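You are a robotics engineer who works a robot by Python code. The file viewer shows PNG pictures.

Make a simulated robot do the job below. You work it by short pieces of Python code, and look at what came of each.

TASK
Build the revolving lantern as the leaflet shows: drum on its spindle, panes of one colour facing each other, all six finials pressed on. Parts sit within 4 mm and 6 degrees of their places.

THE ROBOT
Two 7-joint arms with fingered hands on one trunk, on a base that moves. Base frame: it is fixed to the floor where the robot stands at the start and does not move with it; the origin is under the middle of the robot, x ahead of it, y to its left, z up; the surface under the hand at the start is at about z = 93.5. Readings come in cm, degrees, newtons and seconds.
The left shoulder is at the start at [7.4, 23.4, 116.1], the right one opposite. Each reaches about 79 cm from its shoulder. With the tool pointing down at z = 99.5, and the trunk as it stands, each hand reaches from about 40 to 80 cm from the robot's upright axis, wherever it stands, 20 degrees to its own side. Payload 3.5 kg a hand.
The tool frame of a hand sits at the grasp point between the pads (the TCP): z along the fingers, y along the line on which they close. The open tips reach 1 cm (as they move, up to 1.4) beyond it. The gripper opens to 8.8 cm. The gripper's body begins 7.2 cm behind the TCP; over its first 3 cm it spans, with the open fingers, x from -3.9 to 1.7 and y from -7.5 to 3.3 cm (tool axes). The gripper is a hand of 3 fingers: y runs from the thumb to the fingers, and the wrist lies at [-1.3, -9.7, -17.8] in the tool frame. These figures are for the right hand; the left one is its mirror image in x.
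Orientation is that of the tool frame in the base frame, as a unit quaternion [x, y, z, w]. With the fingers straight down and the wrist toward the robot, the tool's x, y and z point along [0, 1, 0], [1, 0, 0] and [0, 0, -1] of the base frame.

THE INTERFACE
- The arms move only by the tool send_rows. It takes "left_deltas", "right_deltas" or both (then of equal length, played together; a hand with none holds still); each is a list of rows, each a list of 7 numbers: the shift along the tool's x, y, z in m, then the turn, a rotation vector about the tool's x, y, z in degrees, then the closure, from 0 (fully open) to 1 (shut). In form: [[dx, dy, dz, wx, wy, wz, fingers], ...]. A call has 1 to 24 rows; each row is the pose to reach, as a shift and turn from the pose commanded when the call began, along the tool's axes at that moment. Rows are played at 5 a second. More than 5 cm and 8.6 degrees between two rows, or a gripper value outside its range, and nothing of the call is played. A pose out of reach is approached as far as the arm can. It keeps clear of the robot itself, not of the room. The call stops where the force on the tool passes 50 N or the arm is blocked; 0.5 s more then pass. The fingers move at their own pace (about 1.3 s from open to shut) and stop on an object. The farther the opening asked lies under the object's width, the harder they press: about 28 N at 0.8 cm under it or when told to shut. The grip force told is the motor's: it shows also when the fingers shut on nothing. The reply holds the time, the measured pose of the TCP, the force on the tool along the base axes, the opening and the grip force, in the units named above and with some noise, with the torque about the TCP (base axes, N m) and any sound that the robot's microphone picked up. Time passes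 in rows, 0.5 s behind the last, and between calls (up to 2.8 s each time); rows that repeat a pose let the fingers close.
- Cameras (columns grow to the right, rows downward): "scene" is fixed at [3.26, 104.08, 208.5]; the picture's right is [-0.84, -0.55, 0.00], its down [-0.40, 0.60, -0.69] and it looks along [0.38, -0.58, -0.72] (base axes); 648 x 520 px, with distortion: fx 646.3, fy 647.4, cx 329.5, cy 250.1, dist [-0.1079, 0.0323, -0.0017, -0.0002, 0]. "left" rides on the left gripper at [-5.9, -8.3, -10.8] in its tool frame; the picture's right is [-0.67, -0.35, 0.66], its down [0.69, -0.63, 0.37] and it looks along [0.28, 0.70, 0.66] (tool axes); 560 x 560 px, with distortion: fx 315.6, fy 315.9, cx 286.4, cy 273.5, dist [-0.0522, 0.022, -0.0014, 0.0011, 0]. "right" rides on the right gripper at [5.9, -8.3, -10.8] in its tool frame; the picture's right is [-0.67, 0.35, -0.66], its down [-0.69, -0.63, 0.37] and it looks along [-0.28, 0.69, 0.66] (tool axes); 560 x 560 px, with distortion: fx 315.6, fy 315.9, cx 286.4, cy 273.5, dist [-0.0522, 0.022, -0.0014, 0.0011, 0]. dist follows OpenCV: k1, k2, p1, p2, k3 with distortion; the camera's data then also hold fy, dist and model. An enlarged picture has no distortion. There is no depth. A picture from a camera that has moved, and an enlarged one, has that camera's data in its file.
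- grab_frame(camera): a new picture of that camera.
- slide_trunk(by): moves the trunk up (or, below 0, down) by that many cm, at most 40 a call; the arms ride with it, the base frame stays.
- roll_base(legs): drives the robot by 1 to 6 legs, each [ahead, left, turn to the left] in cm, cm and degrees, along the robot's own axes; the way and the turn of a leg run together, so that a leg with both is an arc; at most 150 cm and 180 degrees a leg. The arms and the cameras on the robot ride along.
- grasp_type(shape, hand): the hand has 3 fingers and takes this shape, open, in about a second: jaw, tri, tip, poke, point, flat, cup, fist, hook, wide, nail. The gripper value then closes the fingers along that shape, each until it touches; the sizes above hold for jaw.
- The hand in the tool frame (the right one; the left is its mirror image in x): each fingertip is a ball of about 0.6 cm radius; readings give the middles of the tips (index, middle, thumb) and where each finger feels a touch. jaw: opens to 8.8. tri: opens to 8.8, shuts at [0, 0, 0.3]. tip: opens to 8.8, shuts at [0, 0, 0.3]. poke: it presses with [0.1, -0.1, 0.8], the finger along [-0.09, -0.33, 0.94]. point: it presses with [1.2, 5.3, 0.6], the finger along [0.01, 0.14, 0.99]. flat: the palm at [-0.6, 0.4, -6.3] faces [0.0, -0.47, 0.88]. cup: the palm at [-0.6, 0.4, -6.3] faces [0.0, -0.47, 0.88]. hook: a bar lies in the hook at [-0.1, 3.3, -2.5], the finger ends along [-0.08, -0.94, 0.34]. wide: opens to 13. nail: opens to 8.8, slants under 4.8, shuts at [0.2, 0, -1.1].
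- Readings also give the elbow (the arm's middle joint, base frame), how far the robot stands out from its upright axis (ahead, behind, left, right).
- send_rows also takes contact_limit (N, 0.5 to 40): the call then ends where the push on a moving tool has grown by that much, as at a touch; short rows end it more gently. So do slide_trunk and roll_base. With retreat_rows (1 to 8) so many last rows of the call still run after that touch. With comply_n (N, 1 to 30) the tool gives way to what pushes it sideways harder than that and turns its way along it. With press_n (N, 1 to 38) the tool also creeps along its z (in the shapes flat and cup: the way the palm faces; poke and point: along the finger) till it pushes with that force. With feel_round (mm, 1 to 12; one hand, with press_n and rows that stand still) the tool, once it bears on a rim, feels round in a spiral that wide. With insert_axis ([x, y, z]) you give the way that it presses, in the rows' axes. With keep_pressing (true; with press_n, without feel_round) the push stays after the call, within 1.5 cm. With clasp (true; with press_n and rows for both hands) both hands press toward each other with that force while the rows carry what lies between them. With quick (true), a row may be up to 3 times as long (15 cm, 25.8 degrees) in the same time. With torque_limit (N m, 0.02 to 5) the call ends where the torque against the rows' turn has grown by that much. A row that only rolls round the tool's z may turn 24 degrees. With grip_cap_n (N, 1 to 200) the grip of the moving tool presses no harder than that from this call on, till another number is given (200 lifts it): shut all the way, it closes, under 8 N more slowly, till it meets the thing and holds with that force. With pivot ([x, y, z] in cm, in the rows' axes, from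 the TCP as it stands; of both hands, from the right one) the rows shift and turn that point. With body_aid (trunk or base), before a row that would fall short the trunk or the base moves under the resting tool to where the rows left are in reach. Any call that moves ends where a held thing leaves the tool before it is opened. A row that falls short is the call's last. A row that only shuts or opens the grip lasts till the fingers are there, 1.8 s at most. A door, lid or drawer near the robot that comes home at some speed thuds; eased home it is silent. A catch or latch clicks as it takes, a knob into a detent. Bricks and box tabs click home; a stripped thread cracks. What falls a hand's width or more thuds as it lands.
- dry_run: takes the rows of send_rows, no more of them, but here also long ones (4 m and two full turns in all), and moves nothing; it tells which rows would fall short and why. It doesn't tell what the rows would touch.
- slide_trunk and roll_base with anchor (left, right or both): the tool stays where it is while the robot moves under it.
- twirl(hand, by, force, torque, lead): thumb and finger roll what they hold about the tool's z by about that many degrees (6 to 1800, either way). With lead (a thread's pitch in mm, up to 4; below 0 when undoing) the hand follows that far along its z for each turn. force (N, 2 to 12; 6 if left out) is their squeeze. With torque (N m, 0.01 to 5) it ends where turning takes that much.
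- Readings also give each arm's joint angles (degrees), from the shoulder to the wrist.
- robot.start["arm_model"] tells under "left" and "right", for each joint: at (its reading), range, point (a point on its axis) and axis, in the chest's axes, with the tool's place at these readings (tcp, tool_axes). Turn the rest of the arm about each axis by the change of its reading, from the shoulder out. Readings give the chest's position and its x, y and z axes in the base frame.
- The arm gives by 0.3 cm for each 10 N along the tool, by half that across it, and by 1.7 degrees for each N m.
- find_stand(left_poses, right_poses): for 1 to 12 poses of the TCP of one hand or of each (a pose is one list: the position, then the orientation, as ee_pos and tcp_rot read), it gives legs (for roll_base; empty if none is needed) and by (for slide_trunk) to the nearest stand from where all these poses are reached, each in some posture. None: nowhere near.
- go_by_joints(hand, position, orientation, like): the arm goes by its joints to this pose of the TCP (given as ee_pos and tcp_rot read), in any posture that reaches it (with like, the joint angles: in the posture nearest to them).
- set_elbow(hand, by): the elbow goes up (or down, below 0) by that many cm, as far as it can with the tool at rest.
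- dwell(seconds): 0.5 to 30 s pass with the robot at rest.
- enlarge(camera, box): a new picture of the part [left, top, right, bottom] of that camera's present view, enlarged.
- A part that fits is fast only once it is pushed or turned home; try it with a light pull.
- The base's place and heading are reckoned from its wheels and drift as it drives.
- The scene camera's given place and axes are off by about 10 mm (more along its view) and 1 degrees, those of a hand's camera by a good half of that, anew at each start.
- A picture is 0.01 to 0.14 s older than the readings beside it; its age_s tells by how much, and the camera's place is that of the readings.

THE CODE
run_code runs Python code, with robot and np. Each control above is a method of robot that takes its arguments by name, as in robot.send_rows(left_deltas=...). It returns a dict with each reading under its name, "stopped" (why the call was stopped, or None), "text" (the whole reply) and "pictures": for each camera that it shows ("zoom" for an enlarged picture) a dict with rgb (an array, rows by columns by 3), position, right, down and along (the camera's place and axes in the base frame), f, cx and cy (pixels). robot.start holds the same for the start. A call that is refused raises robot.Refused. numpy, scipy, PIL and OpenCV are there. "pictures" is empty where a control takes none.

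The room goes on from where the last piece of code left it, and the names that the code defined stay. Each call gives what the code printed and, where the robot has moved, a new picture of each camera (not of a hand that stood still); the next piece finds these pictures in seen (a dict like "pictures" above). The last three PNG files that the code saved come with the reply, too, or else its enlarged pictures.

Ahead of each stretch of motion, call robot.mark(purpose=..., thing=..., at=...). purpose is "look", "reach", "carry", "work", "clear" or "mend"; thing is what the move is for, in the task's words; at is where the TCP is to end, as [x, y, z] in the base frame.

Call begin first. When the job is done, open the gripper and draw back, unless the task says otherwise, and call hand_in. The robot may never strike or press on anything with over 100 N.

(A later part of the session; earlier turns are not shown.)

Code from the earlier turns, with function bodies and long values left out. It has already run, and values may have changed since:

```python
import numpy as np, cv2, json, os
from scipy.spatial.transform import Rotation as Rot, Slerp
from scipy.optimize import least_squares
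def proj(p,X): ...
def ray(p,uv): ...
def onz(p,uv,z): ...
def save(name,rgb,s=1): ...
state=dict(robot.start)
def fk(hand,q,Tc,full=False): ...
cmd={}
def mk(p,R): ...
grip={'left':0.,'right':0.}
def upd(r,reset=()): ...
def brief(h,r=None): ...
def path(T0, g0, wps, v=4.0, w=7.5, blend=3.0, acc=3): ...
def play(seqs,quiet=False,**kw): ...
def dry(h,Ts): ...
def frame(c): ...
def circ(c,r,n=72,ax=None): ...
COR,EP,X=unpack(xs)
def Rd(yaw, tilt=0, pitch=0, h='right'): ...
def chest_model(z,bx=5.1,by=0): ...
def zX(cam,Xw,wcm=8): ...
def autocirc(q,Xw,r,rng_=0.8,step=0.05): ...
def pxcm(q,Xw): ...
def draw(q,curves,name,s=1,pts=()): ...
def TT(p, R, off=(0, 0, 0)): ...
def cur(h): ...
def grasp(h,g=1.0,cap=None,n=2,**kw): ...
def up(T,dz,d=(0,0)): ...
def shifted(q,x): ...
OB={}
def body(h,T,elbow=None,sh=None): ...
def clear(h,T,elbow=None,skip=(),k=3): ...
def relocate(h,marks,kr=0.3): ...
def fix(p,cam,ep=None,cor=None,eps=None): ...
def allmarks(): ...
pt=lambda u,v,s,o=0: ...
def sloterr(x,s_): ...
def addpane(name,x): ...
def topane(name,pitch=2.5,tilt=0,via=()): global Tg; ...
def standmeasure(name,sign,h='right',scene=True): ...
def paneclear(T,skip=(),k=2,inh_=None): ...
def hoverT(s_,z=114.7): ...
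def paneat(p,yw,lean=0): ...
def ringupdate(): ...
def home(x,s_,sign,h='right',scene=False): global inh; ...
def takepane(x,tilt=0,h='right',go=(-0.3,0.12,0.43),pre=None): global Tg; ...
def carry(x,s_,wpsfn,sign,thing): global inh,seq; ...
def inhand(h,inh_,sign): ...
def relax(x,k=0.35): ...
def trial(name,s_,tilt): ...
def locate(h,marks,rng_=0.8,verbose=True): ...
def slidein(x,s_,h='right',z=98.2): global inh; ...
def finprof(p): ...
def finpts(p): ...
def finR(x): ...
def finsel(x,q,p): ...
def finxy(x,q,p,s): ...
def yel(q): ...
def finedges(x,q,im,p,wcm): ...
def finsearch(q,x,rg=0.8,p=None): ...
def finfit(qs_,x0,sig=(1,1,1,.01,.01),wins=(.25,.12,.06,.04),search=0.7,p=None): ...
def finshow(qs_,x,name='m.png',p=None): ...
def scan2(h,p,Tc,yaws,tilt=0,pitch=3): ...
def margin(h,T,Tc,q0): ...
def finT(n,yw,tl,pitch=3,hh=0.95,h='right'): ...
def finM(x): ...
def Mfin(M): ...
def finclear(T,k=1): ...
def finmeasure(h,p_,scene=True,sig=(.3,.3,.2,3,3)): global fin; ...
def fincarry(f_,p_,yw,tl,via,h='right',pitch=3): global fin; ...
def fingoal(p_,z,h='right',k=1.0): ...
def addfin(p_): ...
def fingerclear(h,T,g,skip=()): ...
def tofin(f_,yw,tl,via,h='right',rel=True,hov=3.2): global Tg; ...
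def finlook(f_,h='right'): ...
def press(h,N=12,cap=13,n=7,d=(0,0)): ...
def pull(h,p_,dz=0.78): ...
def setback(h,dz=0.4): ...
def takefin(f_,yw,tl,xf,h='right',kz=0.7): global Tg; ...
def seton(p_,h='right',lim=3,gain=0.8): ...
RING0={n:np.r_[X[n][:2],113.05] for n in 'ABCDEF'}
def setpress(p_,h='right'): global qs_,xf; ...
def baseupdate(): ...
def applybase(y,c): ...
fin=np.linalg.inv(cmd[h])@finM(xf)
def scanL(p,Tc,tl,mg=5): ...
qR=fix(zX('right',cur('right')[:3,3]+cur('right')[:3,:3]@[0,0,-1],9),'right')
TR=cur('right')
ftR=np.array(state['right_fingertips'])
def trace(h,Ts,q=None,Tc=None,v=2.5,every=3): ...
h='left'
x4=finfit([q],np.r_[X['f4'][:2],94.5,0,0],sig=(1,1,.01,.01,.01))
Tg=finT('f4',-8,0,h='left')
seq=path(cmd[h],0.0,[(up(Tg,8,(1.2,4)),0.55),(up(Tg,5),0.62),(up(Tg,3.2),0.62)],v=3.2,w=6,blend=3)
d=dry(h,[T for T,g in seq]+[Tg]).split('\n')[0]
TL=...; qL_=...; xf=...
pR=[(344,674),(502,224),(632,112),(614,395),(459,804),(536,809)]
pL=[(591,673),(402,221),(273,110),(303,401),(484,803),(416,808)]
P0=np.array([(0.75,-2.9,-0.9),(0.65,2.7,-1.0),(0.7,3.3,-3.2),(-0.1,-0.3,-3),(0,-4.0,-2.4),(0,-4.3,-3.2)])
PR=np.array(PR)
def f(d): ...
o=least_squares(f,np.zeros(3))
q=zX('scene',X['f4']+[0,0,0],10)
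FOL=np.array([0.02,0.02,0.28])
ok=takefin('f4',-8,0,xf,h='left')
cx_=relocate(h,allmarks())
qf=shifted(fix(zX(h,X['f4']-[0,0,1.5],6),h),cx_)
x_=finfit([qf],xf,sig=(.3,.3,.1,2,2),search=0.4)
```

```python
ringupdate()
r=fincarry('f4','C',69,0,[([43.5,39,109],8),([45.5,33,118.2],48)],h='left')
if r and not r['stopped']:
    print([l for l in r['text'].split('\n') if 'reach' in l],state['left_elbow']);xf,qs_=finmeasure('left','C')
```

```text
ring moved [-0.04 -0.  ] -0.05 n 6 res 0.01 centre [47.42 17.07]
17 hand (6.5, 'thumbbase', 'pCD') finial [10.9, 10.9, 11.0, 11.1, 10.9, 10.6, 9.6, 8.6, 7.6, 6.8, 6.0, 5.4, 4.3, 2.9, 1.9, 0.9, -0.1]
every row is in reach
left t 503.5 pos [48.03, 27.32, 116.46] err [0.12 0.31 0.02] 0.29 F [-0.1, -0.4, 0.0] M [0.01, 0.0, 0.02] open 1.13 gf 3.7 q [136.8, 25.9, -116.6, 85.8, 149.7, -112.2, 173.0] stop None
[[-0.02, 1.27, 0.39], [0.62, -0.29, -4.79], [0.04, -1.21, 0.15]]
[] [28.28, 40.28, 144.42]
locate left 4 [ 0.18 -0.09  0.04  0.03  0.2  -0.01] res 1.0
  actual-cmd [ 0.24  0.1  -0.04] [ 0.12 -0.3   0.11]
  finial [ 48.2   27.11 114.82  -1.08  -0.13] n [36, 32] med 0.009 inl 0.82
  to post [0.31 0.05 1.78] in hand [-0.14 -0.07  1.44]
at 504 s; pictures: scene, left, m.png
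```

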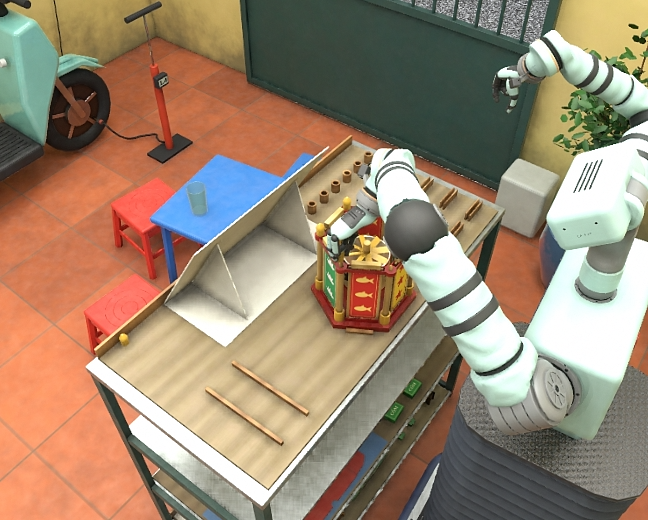

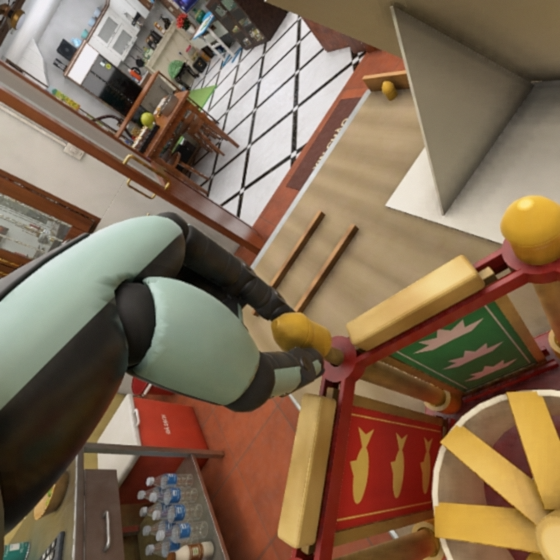

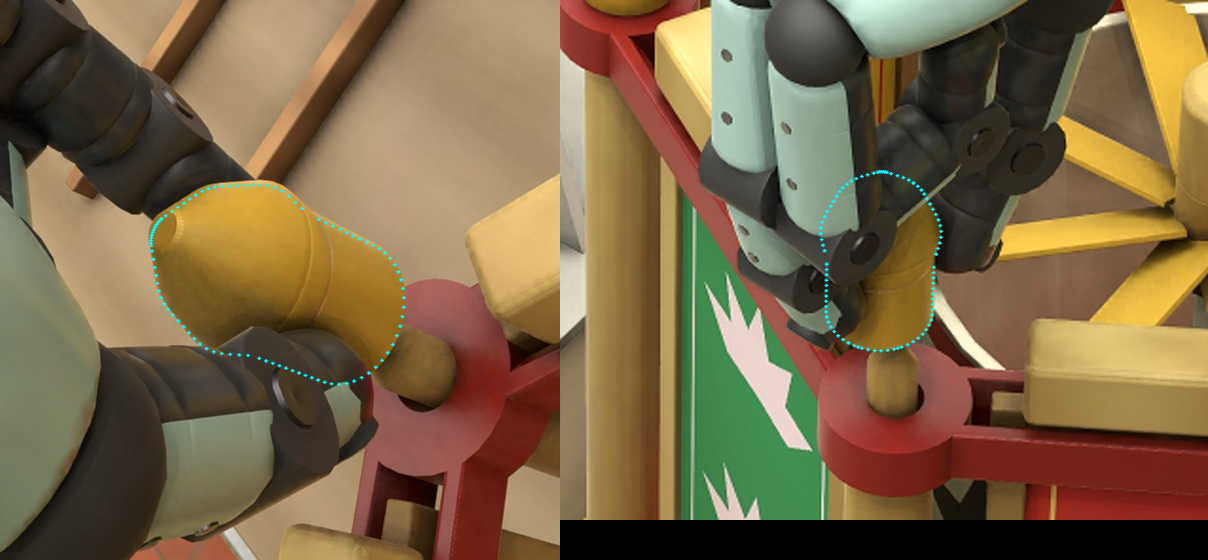

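```python
h='left';g=grip[h];M=cmd[h]@fin;res=(M[:2,3]-X['TC'][:2])*0.15+np.array([0.04,0.0])
def spin(T,c,a):
    R=Rot.from_euler('z',a,degrees=True).as_matrix();return mk(R@(T[:3,3]-c)+c,R@T[:3,:3])
Ta=up(spin(fingoal('C',114.5,h,0.5),X['TC'],-2),0,res);Tb=up(spin(fingoal('C',112.95,h,0.5),X['TC'],-2),0,res)
seq=path(cmd[h],g,[(Ta,g)],v=0.3,w=1.2,acc=1)+path(Ta,g,[(Tb,g)],v=0.25,acc=1)
d=dry(h,[T for T,g_ in seq]+[up(Tb,-0.8)]).split('\n')[0];print(d)
if d.startswith('every'):
    robot.mark(purpose='work',thing='finial',at=[47.9,27.2,114.2])
    r=play({h:seq},contact_limit=3);print(state[h+'_fingertips'])
    ringupdate();xf,qs_=finmeasure(h,'C');print((fin@[0,0,.95,1])[:3],xf[:2]-RING0['C'][:2])
```

```text
every row is in reach
left t 505.6 pos [47.67, 27.11, 114.55] err [-0.26  0.06  0.03] 0.23 F [0.6, -0.2, 0.1] M [-0.01, -0.01, -0.04] open 1.35 gf 3.3 q [137.5, 24.5, -119.1, 88.1, 147.6, -107.0, 170.5] stop None
[[0.0, 1.22, 0.35], [0.75, -0.33, -4.61], [0.0, -1.32, 0.23]]
  ring moved [-0.01 -0.02] 0.12 n 3 res 0.01 centre [47.41 17.05]
locate left 2 [-0.01 -0.12  0.03  0.08  0.03 -0.04] res 0.2
  actual-cmd [-0.2  -0.09  0.16] [-0.01  0.11  0.11]
  finial [ 47.82  26.9  113.14  -2.4   -0.81] n [46, 35] med 0.009 inl 0.99
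  to post [-0.03 -0.13  0.09] in hand [-0.21 -0.12  1.41]
[-0.17 -0.03  0.47] [-0.11 -0.18]
at 506 s; pictures: scene, left, m.png
```

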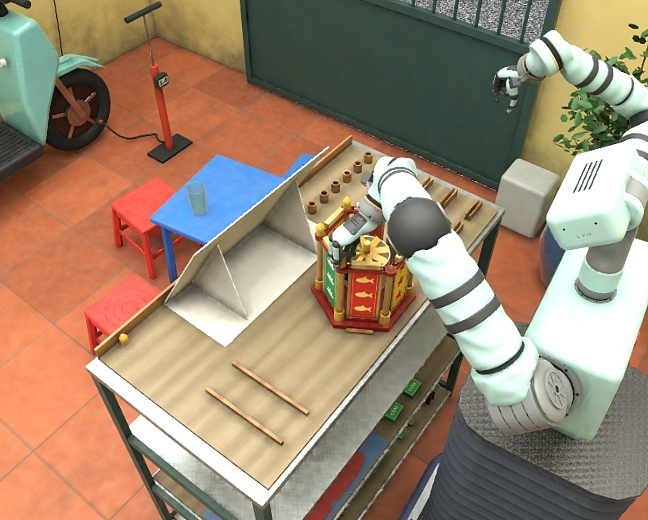

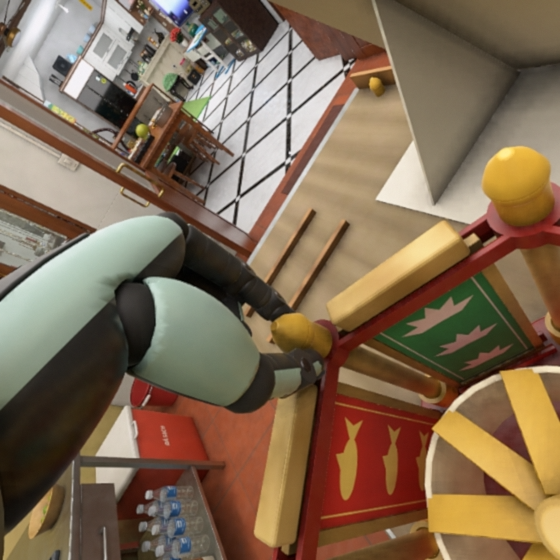

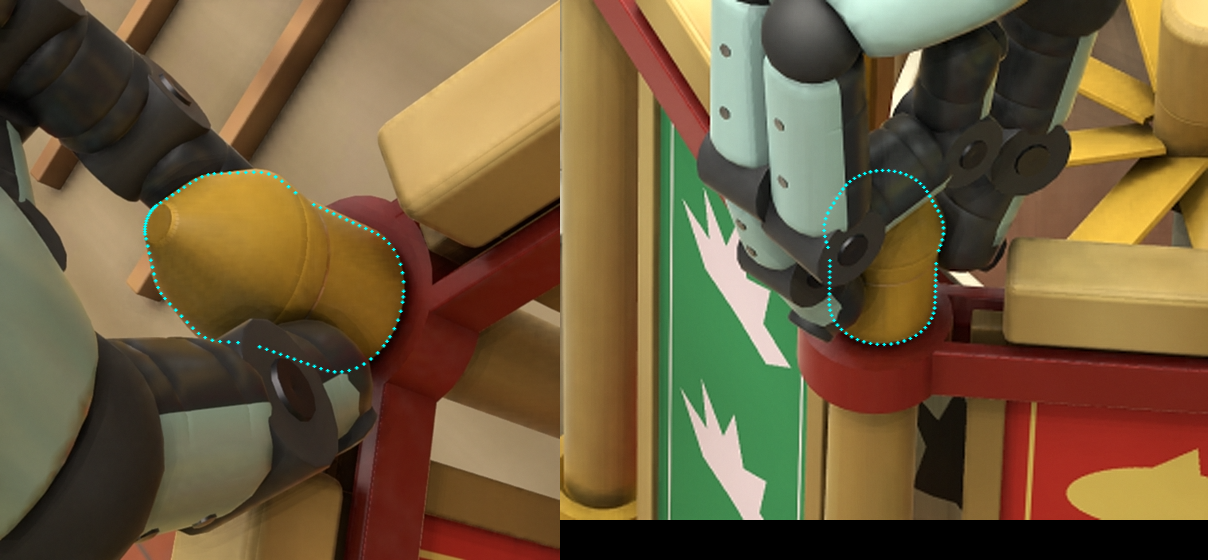

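```python
p_=(fin@[0,0,0.95,1])[:3];T1=cmd[h]@mk([p_[0]-0.03,(p_[1]-0.02)*0.5,0.2],np.eye(3));T1=up(T1,0,(0.03,0.06));print(T1[:3,3]-cmd[h][:3,3])
r=play({h:[(cmd[h].copy(),0.78),(T1,0.77),(T1,0.79)]},contact_limit=4)
r=grasp(h,0.95,cap=7,n=2)
ringupdate();xf,qs_=finmeasure(h,'C',sig=(.3,.3,.1,2,2));print((fin@[0,0,.95,1])[:3],xf[:2]-RING0['C'][:2])
```

```text
[ 0.21 -0.03 -0.2 ]
left t 507.4 pos [47.89, 27.13, 114.33] err [-0.05  0.2  -0.15] 0.21 F [-0.5, -0.2, 0.2] M [0.01, 0.0, 0.0] open 1.69 gf 0.1 q [137.1, 24.1, -119.1, 87.5, 147.3, -106.9, 170.4] stop None
left t 508.5 pos [47.89, 27.14, 114.34] err [-0.05  0.21 -0.14] 0.21 F [0.2, 0.1, 0.2] M [-0.02, 0.0, 0.01] open 0.99 gf 7.1 q [137.1, 24.1, -119.1, 87.5, 147.3, -106.9, 170.4] stop None
[[-0.07, 1.13, 0.44], [0.73, -0.29, -4.44], [0.01, -1.36, 0.3]] ['left_touch: [[-0.04, 0.82, 0.44], -, [-0.05, -0.92, 0.33]]']
  ring moved [ 0.07 -0.13] -0.09 n 4 res 0.45 centre [47.49 16.92]
locate left 4 [ 0.12 -0.04  0.05  0.1   0.09 -0.  ] res 1.6
  actual-cmd [ 0.07 -0.04 -0.09] [-0.04  0.21  0.03]
  finial [ 47.95  26.95 112.9   -3.45  -1.06] n [48, 5] med 0.011 inl 0.85
  to post [ 0.01  0.04 -0.15] in hand [-0.02 -0.06  1.36]
[0.02 0.04 0.42] [ 0.02 -0.14]
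at 509 s; pictures: scene, left, m.png
```

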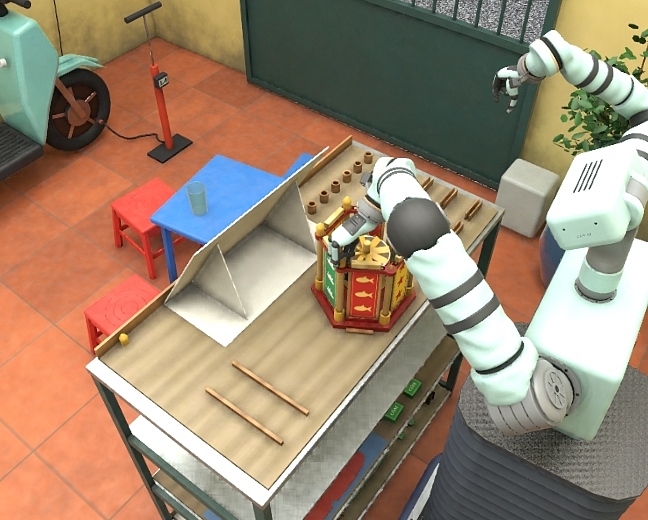

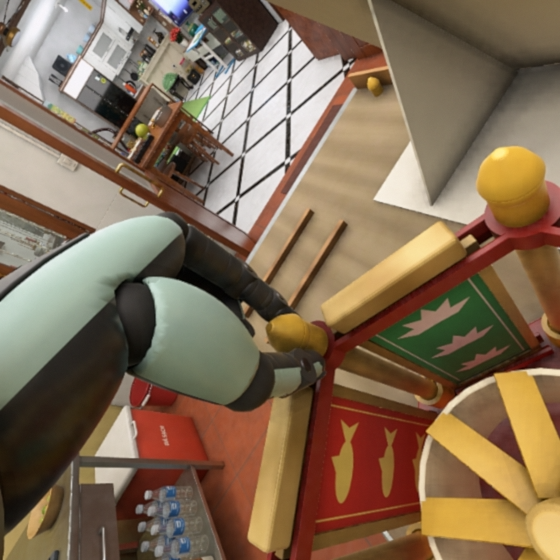

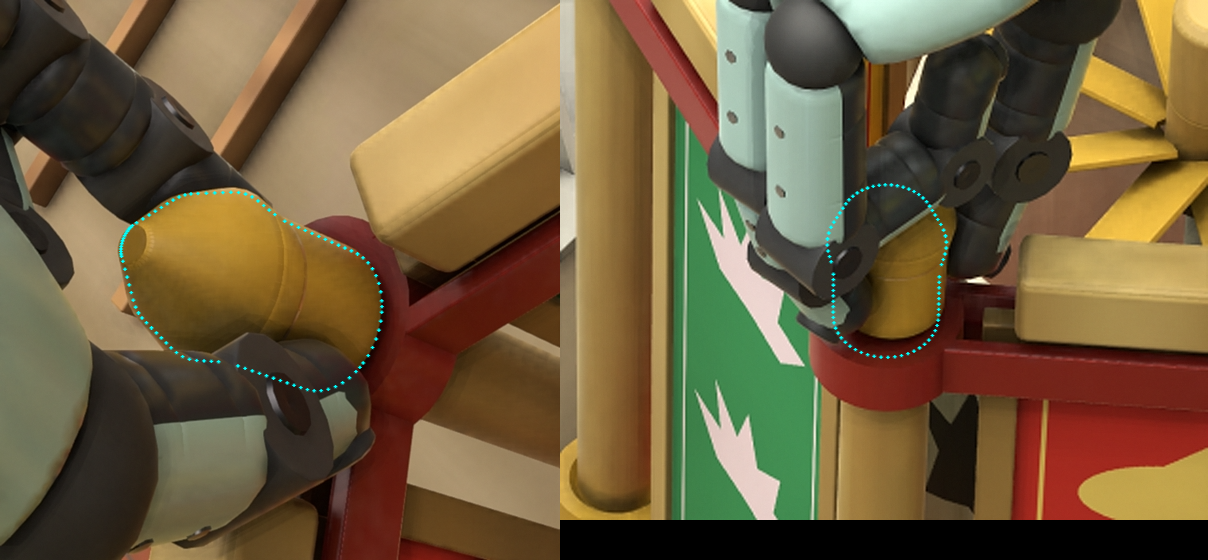

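```python
for n in 'ABCDEF': X['T'+n]=RING0[n]+[-0.02,-0.04,0]
def ringupdate():
    P0=np.array([X['T'+n][:2] for n in 'ABCDEF']);P1=[];ok=[]
    for n in 'ABCDEF':
        q=fix(zX('scene',X['T'+n],6),'scene');uv,rr,rs=autocirc(q,X['T'+n],1.2,0.4);P1.append(onz(q,uv,X['T'+n][2])[0,:2]);ok.append(abs(rr-1.2)<0.03 and rs<0.5)
    P1=np.array(P1);ok=np.array(ok);c=P0.mean(0)
    g=lambda y:(P0-c)@np.array([[np.cos(y[2]),np.sin(y[2])],[-np.sin(y[2]),np.cos(y[2])]])+c+y[:2]
    while ok.sum()>=2:
        o=least_squares(lambda y:(g(y)-P1)[ok].ravel(),[0,0,0],loss='soft_l1',f_scale=.02);e=np.linalg.norm(g(o.x)-P1,axis=1)*ok
        if e.max()<0.06: break
        ok[e.argmax()]=False
    if ok.sum()<3: print('  ring: too few',ok);return
    print('  ring moved',o.x[:2],np.degrees(o.x[2]).round(2),'n',ok.sum(),'res',abs(o.fun).max().round(2),'centre',g(o.x).mean(0))
    for n,p in zip('ABCDEF',g(o.x)): X['T'+n]=np.r_[p,X['T'+n][2]]
ringupdate()
r=press(h,11,11,n=7,d=(0,0.05))
ft=np.array(state[h+'_fingertips'])
if ft[0,1]-ft[2,1]>1.9 and state['left_force'][2]>6:
    r=pull(h,'C',0.82)
```

```text
ring moved [ 0.06 -0.12] 0.22 n 3 res 0.01 centre [47.46 16.94]
left t 510.2 pos [47.94, 27.02, 114.05] err [0. 0. 0.] 0.0 F [-0.3, 0.7, 11.0] M [-0.07, 0.0, 0.02] open 1.1 gf 11.1 q [136.6, 24.0, -119.3, 87.5, 146.7, -106.4, 170.4] stop None
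dz -0.34 [[-0.25, 1.06, 0.41], [0.7, -0.18, -4.85], [-0.09, -1.18, 0.16]] ['left_mean force: [-0.13, 0.32, 9.55]', 'left_touch: [[-0.17, 0.81, 0.41], -, [-0.11, -1.0, 0.41]]']
left t 511.7 pos [47.93, 27.05, 114.4] err [-0.01  0.03 -0.47] 0.28 F [0.1, 0.3, 1.1] M [-0.03, 0.0, 0.01] open 0.9 gf 7.7 q [137.2, 24.4, -119.3, 87.7, 147.2, -106.7, 170.2] stop None
[[-0.07, 1.1, 0.42], [0.7, -0.18, -4.85], [-0.17, -1.19, 0.29]] ['left_mean force: [-0.21, -0.11, 0.04]']
at 512 s; pictures: scene, a.png
```

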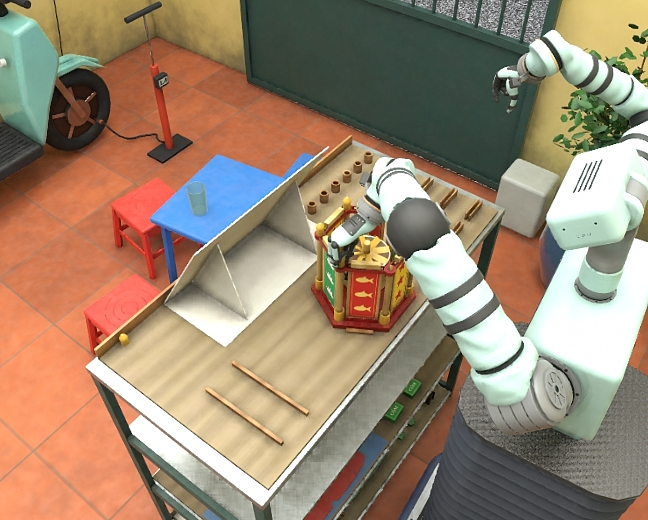

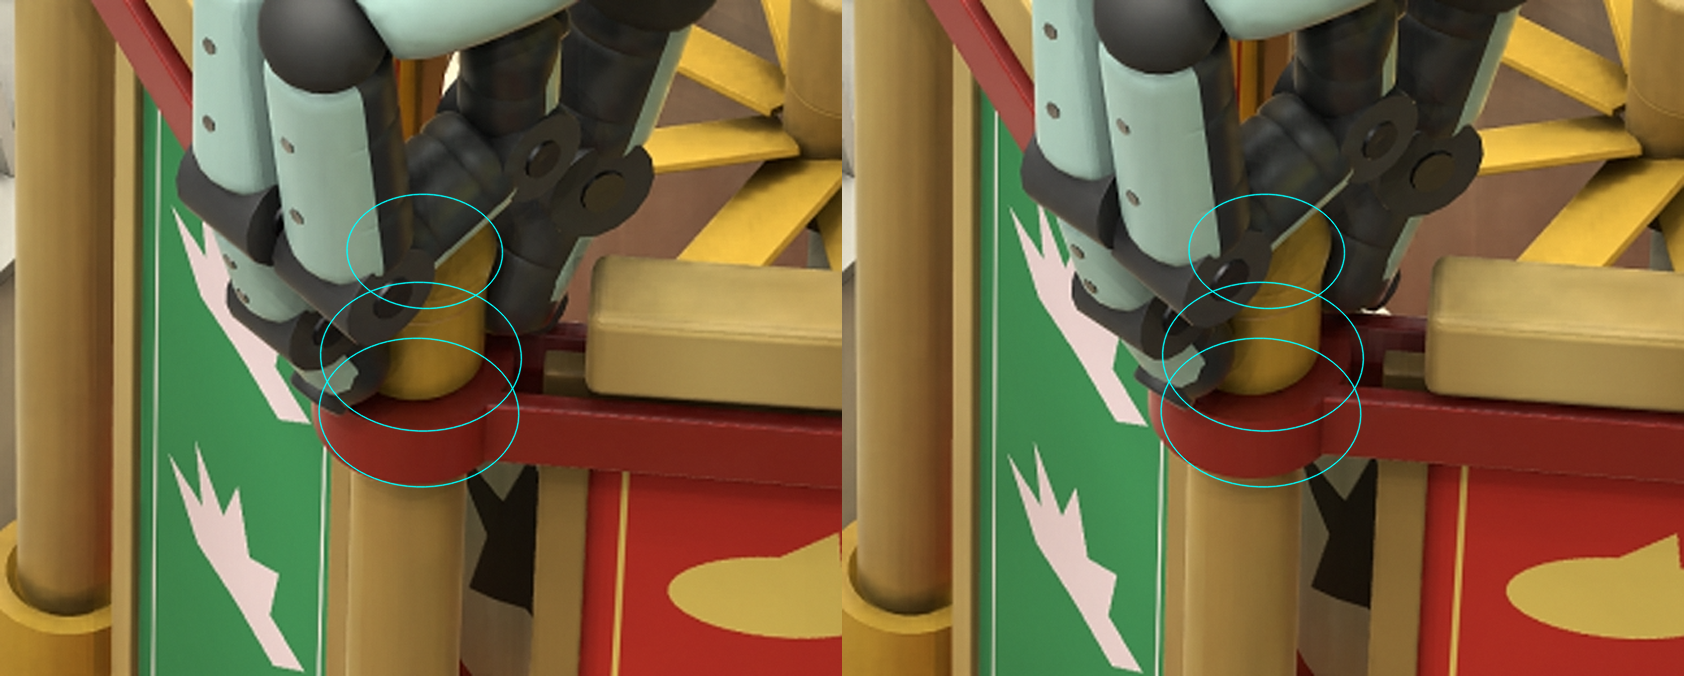

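```python
c=X['TC']+[0,0,0.3];qa_=fix(zX('scene',c,9),'scene');T0=cmd[h].copy();g=grip[h]
r=play({h:[(up(T0,0.27*k),g) for k in(.5,1,1,1,1)]},contact_limit=3);print([l for l in r['text'].split('\n') if 'left_mean' in l],state[h+'_fingertips'])
qb_=fix(zX('scene',c,9),'scene');cs=[circ(X['TC'],1.2),circ(X['TC']-[0,0,1.0],1.2)]
save('a.png',np.hstack([draw(qa_,cs,None,1.3),draw(qb_,cs,None,1.3)]))
```

```text
left t 512.9 pos [47.97, 27.09, 114.56] err [ 0.03  0.07 -0.58] 0.28 F [0.4, -0.4, -1.6] M [-0.04, 0.0, -0.01] open 1.01 gf 7.9 q [137.4, 24.4, -119.3, 87.6, 147.5, -106.9, 170.1] stop None
['left_mean force: [0.27, 0.31, -1.2]'] [[-0.07, 1.1, 0.42], [0.7, -0.18, -4.85], [-0.13, -1.27, 0.21]]
at 513 s; pictures: scene, a.png
```

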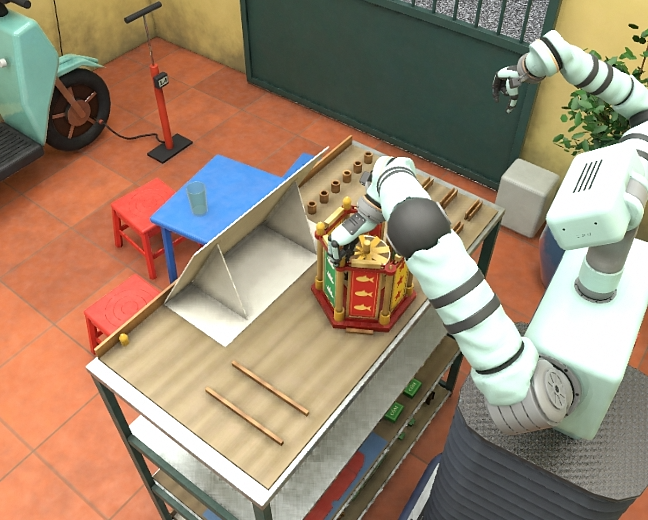

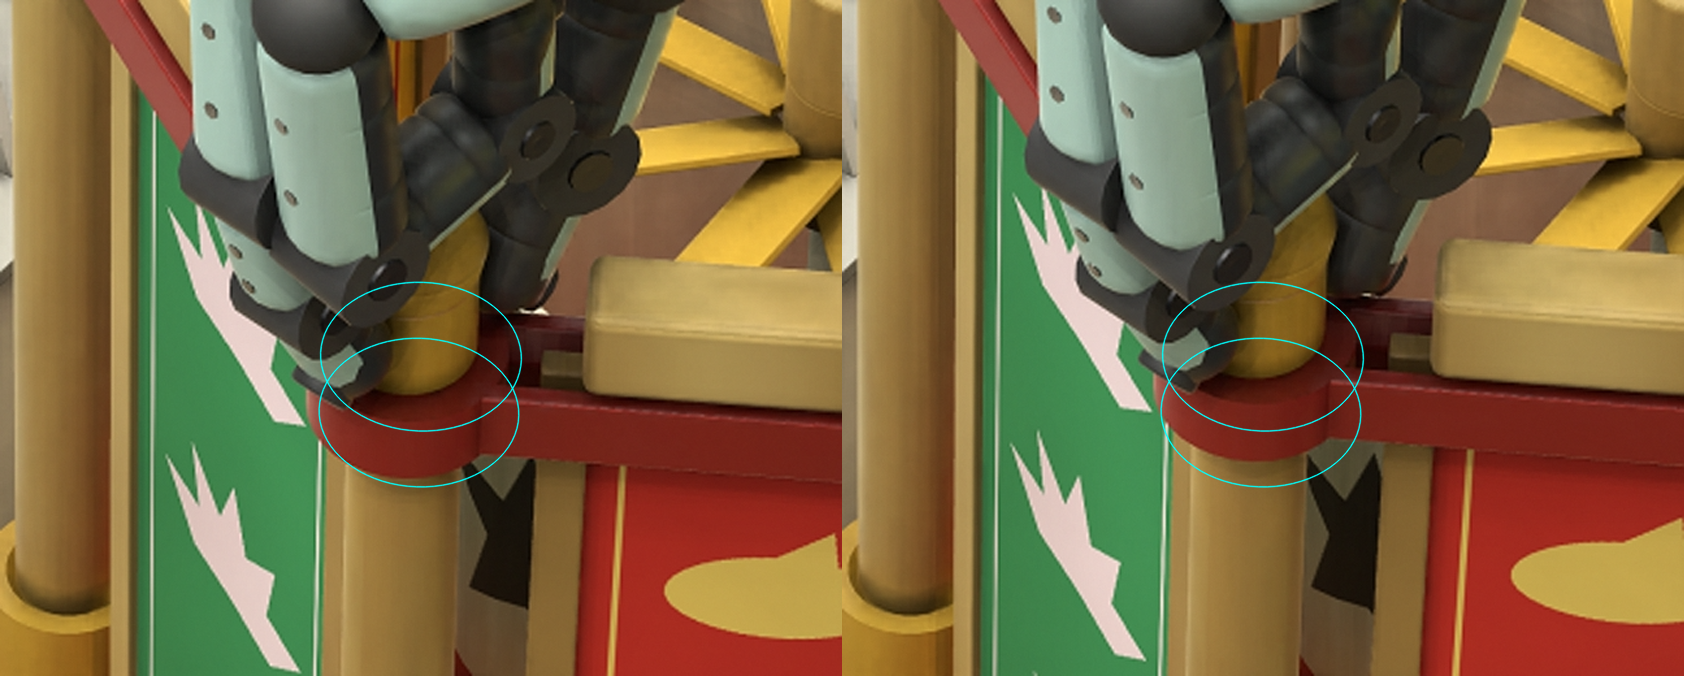

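```python
r=setback('left',0.62)
addfin('C')
d_=np.array([np.cos(np.radians(85.5)),np.sin(np.radians(85.5))]);n_=np.array([d_[1],-d_[0]])
OB['rail']=np.array([np.r_[X['f1'][:2]+n_*1.7+d_*a,z,0.3] for a in np.linspace(-8,6,57) for z in np.linspace(94.8,97.1,9)])
def armclear(h,q,Tc,names=('card',)):
    T,P_=fk(h,q,Tc,True);b,nm_=body(h,T,P_[3]);ex=np.array([np.r_[P_[5],4.6],np.r_[P_[4],4.6]]);b=np.r_[b,ex];nm_=nm_+['j6','j5'];out=[]
    for n in names:
        o=OB[n];D=np.linalg.norm(b[:,None,:3]-o[None,:,:3],axis=-1)-b[:,3:4]-o[None,:,3];out.append((round(float(D.min()),1),nm_[np.unravel_index(D.argmin(),D.shape)[0]]))
    return min(out)
res=[]
for by in (21.7,30):
  for cz in (103,109):
    Tc=chest_model(cz,5.4,by)
    for yw_ in (55,65,75):
      row=[]
      for tl in (28,34,40,46):
        T=TT(np.r_[X['f1'][:2],95.45],Rd(yw_,tl,3,'left'),FOL);m,q_=margin('left',T,Tc,np.array([100,35,-68,33,73,-88,130.]))
        row.append((tl,m,int(q_[3]))+(armclear('left',q_,Tc) if m>0 else ()))
      print(by,cz,yw_,row)
```

```text
left t 513.7 pos [47.71, 27.06, 114.13] err [-0.26 -0.03  0.19] 0.11 F [0.2, -0.5, 1.7] M [-0.06, -0.01, 0.0] open 0.99 gf 8.2 q [137.1, 24.2, -119.4, 88.1, 147.0, -106.2, 170.5] stop None
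21.7 103 55 [(28, 25, 48, 0.9, 'cable'), (34, 25, 55, 1.1, 'cam'), (40, 25, 60, 1.7, 'cam'), (46, 25, 64, 2.5, 'cam')]
21.7 103 65 [(28, 25, 45, 0.6, 'cable'), (34, 25, 53, 0.2, 'cable'), (40, 25, 60, 0.7, 'cam'), (46, 25, 65, 1.0, 'cam')]
21.7 103 75 [(28, 25, 38, -1.3, 'j6'), (34, 25, 49, 0.3, 'j6'), (40, 25, 56, -0.6, 'cable'), (46, 25, 62, 0.1, 'cable')]
21.7 109 55 [(28, 25, 41, 0.9, 'cable'), (34, 25, 48, 1.1, 'cam'), (40, 25, 53, 1.7, 'cam'), (46, 25, 58, 2.5, 'cam')]
21.7 109 65 [(28, 25, 37, 0.6, 'cable'), (34, 25, 46, 0.2, 'cable'), (40, 25, 53, 0.7, 'cam'), (46, 25, 58, 1.0, 'cam')]
21.7 109 75 [(28, 25, 27, -1.3, 'j6'), (34, 25, 41, 0.3, 'j6'), (40, 25, 49, -0.6, 'cable'), (46, 25, 55, 0.1, 'cable')]
30 103 55 [(28, 25, 52, 0.9, 'cable'), (34, 25, 59, 1.1, 'cam'), (40, 25, 64, 1.7, 'cam'), (46, 25, 69, 2.5, 'cam')]
30 103 65 [(28, 25, 47, 0.6, 'cable'), (34, 25, 56, 0.2, 'cable'), (40, 25, 62, 0.7, 'cam'), (46, 25, 67, 1.0, 'cam')]
30 103 75 [(28, 25, 38, -1.3, 'j6'), (34, 25, 49, 0.3, 'j6'), (40, 25, 56, -0.6, 'cable'), (46, 25, 62, 0.1, 'cable')]
30 109 55 [(28, 25, 46, 0.9, 'cable'), (34, 25, 53, 1.1, 'cam'), (40, 25, 58, 1.7, 'cam'), (46, 25, 63, 2.5, 'cam')]
30 109 65 [(28, 25, 40, 0.6, 'cable'), (34, 25, 49, 0.2, 'cable'), (40, 25, 56, 0.7, 'cam'), (46, 25, 61, 1.0, 'cam')]
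30 109 75 [(28, 25, 27, -1.3, 'j6'), (34, 25, 41, 0.3, 'j6'), (40, 25, 50, -0.6, 'cable'), (46, 25, 55, 0.1, 'cable')]
at 514 s; pictures: scene, left
```

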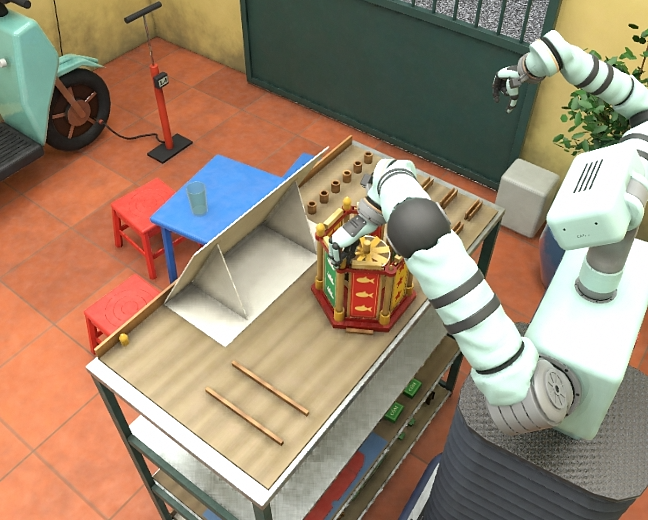

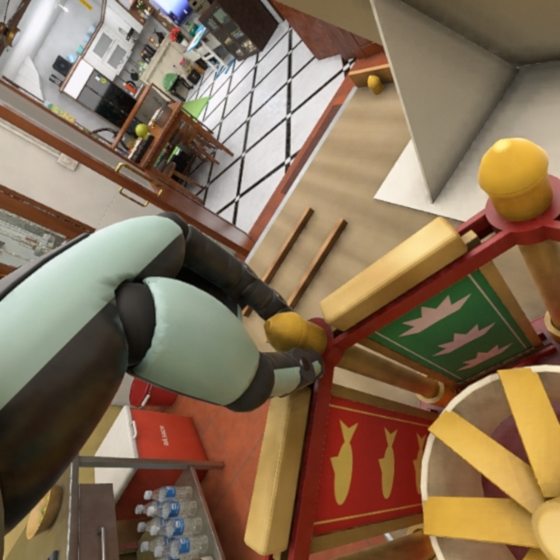

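```python
qs=fix(frame('scene'),'scene');qz=fix(zX('scene',np.array([75,50,106.]),40),'scene');ql=shifted(fix(frame('left'),'left'),locate('left',allmarks()))
o=OB['card'];print(np.unique(o[:,3]));edge=o[o[:,1]>45]
save('a.png',draw(qz,[],None,1.6,pts=list(edge[:,:3])));save('b.png',draw(ql,[],None,1.6,pts=list(edge[:,:3])))
for by,cz in ((21.7,108),(27,108)):
    Tc=chest_model(cz,5.4,by)
    for pit in (-7,-12,-17):
      for yw_ in (68,76):
        row=[]
        for tl in (30,36,42):
            T=TT(np.r_[X['f1'][:2],95.45],Rd(yw_,tl,pit,'left'),FOL);m,q_=margin('left',T,Tc,np.array([100,35,-68,33,73,-88,130.]))
            row.append((tl,m,int(q_[3]),int(np.degrees(np.arctan2(T[1,1],T[0,1]))))+(armclear('left',q_,Tc) if m>0 else ()))
        print(by,pit,yw_,row)
```

```text
locate left 3 [ 0.22 -0.05  0.1   0.21  0.42  0.08] res 2.3
[0.3]
21.7 -7 68 [(30, 25, 33, 64, 3.1, 'cable'), (36, 25, 44, 63, 2.9, 'cable'), (42, 25, 52, 63, 2.9, 'cam')]
21.7 -7 76 [(30, 25, 30, 72, 1.5, 'j6'), (36, 25, 43, 71, 2.2, 'cable'), (42, 25, 52, 71, 2.1, 'cable')]
21.7 -12 68 [(30, 25, 27, 61, 4.5, 'cable'), (36, 25, 39, 60, 4.3, 'cam'), (42, 25, 48, 59, 4.2, 'cam')]
21.7 -12 76 [(30, 25, 27, 69, 3.0, 'j6'), (36, 25, 40, 68, 3.7, 'cable'), (42, 25, 50, 67, 3.6, 'cable')]
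21.7 -17 68 [(30, -1, 33, 59), (36, 25, 32, 57, 5.5, 'cam'), (42, 25, 43, 56, 5.5, 'cam')]
21.7 -17 76 [(30, 10, 12, 67, 4.7, 'j6'), (36, 25, 36, 65, 5.2, 'cable'), (42, 25, 47, 64, 4.8, 'cam')]
27 -7 68 [(30, 25, 38, 64, 3.1, 'cable'), (36, 25, 48, 63, 2.9, 'cable'), (42, 25, 56, 63, 2.9, 'cam')]
27 -7 76 [(30, 25, 34, 72, 1.5, 'j6'), (36, 25, 46, 71, 2.2, 'cable'), (42, 25, 54, 71, 2.1, 'cable')]
27 -12 68 [(30, 25, 34, 61, 4.6, 'cable'), (36, 25, 45, 60, 4.3, 'cam'), (42, 25, 53, 59, 4.2, 'cam')]
27 -12 76 [(30, 25, 32, 69, 3.0, 'j6'), (36, 25, 45, 68, 3.7, 'cable'), (42, 25, 54, 67, 3.6, 'cable')]
27 -17 68 [(30, 25, 27, 59, 5.8, 'cam'), (36, 25, 41, 57, 5.5, 'cam'), (42, 25, 50, 56, 5.5, 'cam')]
27 -17 76 [(30, 25, 28, 67, 4.7, 'j6'), (36, 25, 43, 65, 5.2, 'cable'), (42, 25, 52, 64, 4.8, 'cam')]
at 514 s; pictures: a.png, b.png
```

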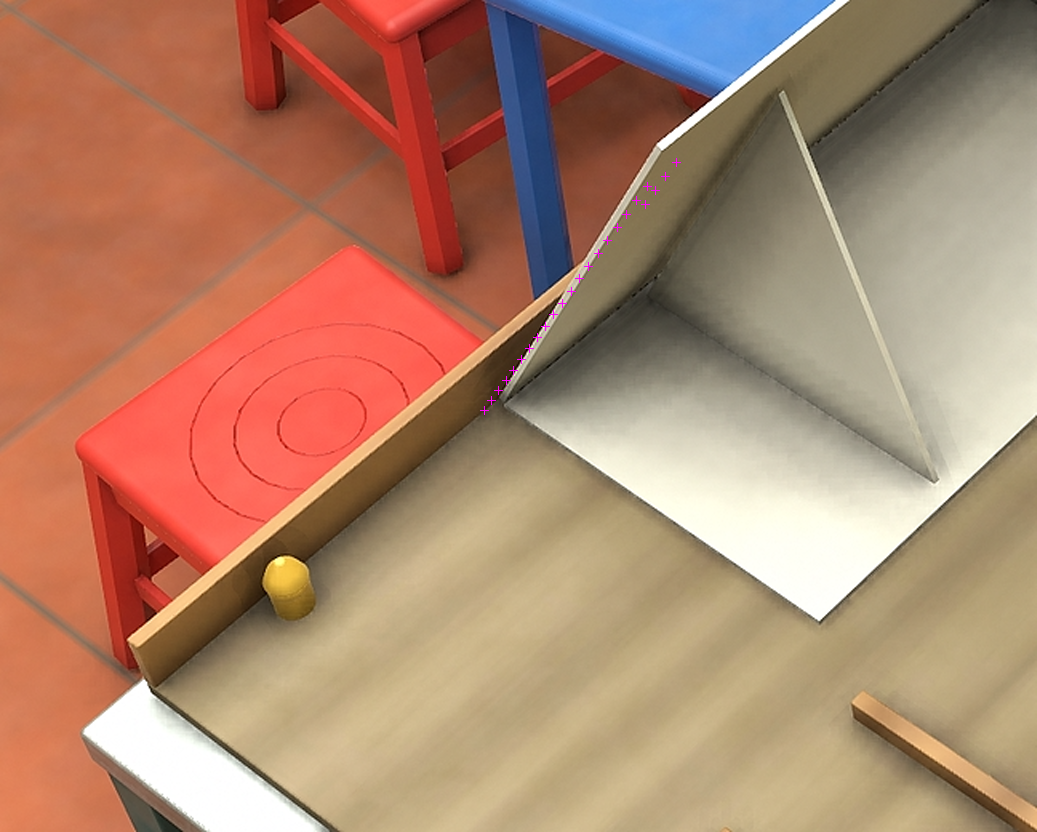

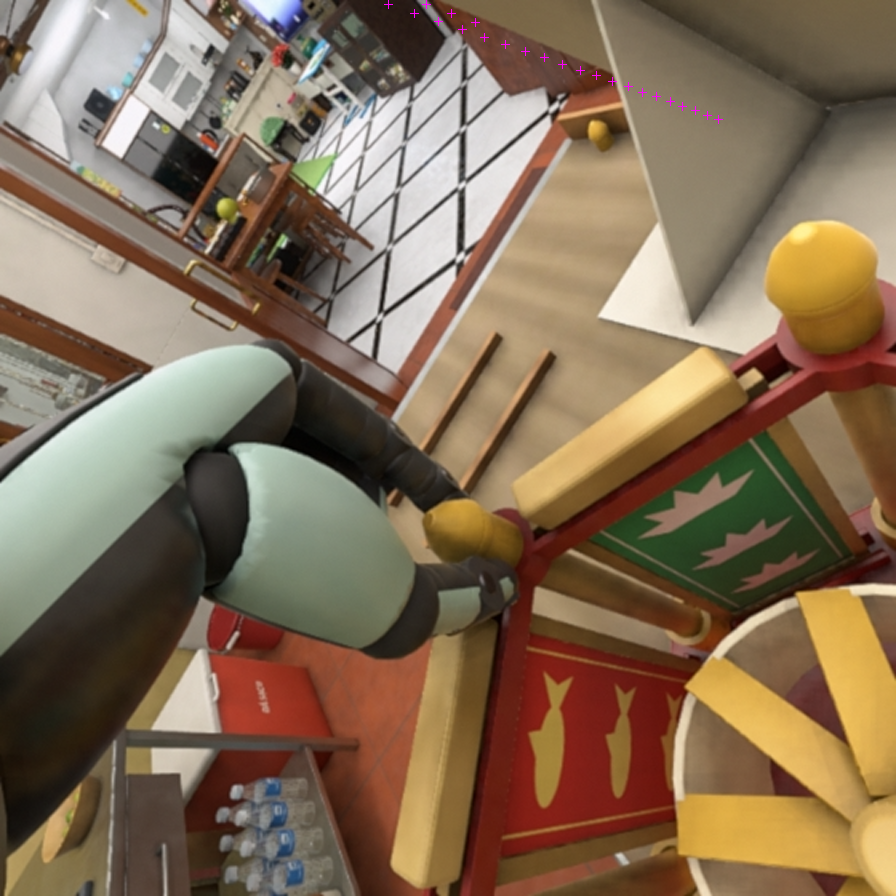

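```python
cb=onz(qz,np.array([pt(505,402,1.6)]),94.7)[0];v=ray(qz,np.array([pt(660,149,1.6)]))[0];dd=np.r_[d_,0]
ct=qz['position']+v*((cb-qz['position'])@dd)/(v@dd);print(cb,ct)
OB['cardedge']=np.array([np.r_[cb+(ct-cb)*t-dd*a,0.3] for t in np.linspace(0,1,40) for a in (0,1,2,3,5)])
R1=Rd(76,35,-11,'left');Tg=TT(np.r_[X['f1'][:2],95.45],R1,FOL)
Tc=chest_model(108,5.4,26);m,q_=margin('left',Tg,Tc,np.array([100,35,-68,33,73,-88,130.]));print(m,q_,armclear('left',q_,Tc,('card','cardedge')))
h='left';T0=cmd[h].copy();Ts_=mk([60,58,120],Rd(70,30,-8,'left'))
seq=[(T0,0.78),(T0,0.73),(T0,0.72)]+path(T0,0.72,[(up(T0,6),0.68),(mk([52,45,121.5],Rd(55,15,-2,'left')),0.66),(mk([62,58,120],Rd(58,32,-9,'left')),0.66)],v=3.6,w=6,blend=3)
print(len(seq),min(fingerclear(h,T,g) for T,g in seq[6:]),min(clear(h,T,k=1)[0] for T,g in seq));d=dry(h,[T for T,g in seq[3:]]).split('\n')[0];print(d)
if d.startswith('every'):
    robot.mark(purpose='reach',thing='finial',at=Tg[:3,3].round(1).tolist())
    r=play({h:seq});print(state['left_elbow'])
```

```text
[83.87 44.4  94.7 ] [ 69.32  45.54 120.45]
25 [ 91.56  44.96 -63.8   43.64  74.73 -75.86 129.27] (3.5, 'cable')
17 (3.7, 'finC') (3.0, 'knuckle', 'finC')
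every row is in reach
left t 519.0 pos [62.01, 57.98, 119.92] err [-0.07  0.03 -0.21] 0.16 F [-0.1, -0.7, 0.2] M [-0.02, -0.03, -0.02] open 2.91 gf 0.1 q [114.7, 79.9, -106.4, 87.4, 102.2, -63.5, 118.7] stop None
[21.36, 67.69, 136.6]
at 519 s; pictures: scene, left
```

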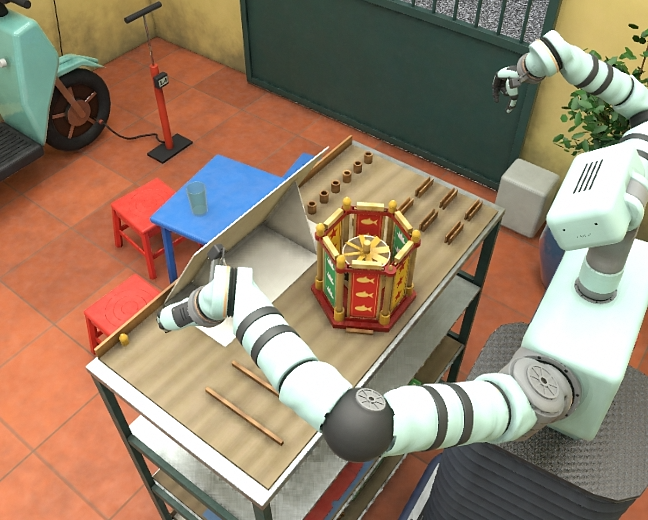

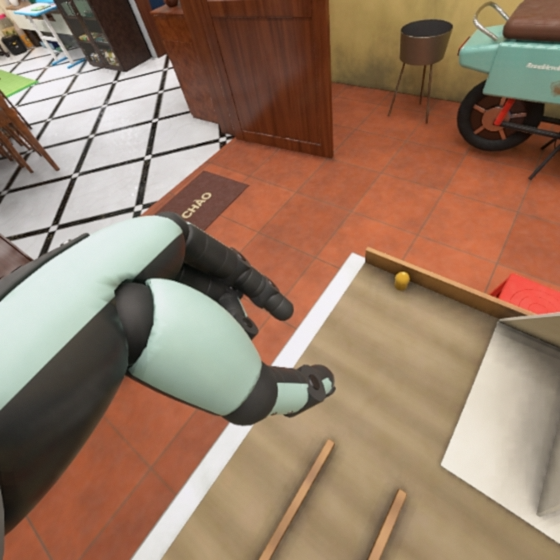

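```python
r=upd(robot.roll_base(legs=[[4.3,4.3,0]]),reset=('left','right'));print(r['stopped'],state['robot x, y, heading'])
if not r['stopped']:
    r=upd(robot.slide_trunk(by=-13.5),reset=('left','right'));print(r['stopped'],state['chest position']);brief('left');brief('right')
    q=fix(zX('left',X['f1']-[0,0,1.5],7),'left');x_=finfit([q],np.r_[X['f1'][:2],94.5,0,0],sig=(2,2,.05,.01,.01),search=1.2);finshow([q],x_);print(x_[:2]-X['f1'][:2])
```

```text
None [4.94, 26.04, 0.1]
None [8.78, 25.85, 107.82]
left t 522.8 pos [66.24, 62.22, 106.76] err [0. 0. 0.] 0.0 F [0.5, -0.1, 0.3] M [0.0, 0.03, 0.0] open 2.92 gf 0.1 q [96.8, 90.6, -65.8, 99.6, 99.7, -84.5, 126.7] stop None
right t 522.8 pos [40.22, -19.68, 113.83] err [0. 0. 0.] 0.0 F [0.0, -0.6, 0.1] M [0.0, 0.0, -0.03] open 3.41 gf 0.1 q [77.9, 138.9, -39.3, 121.5, -104.4, 95.7, -156.2] stop None
  finial [84.19 57.   94.5   0.    0.  ] n [43] med 0.006 inl 0.91
[ 0.13 -0.08]
at 523 s; pictures: scene, right, left, m.png
```

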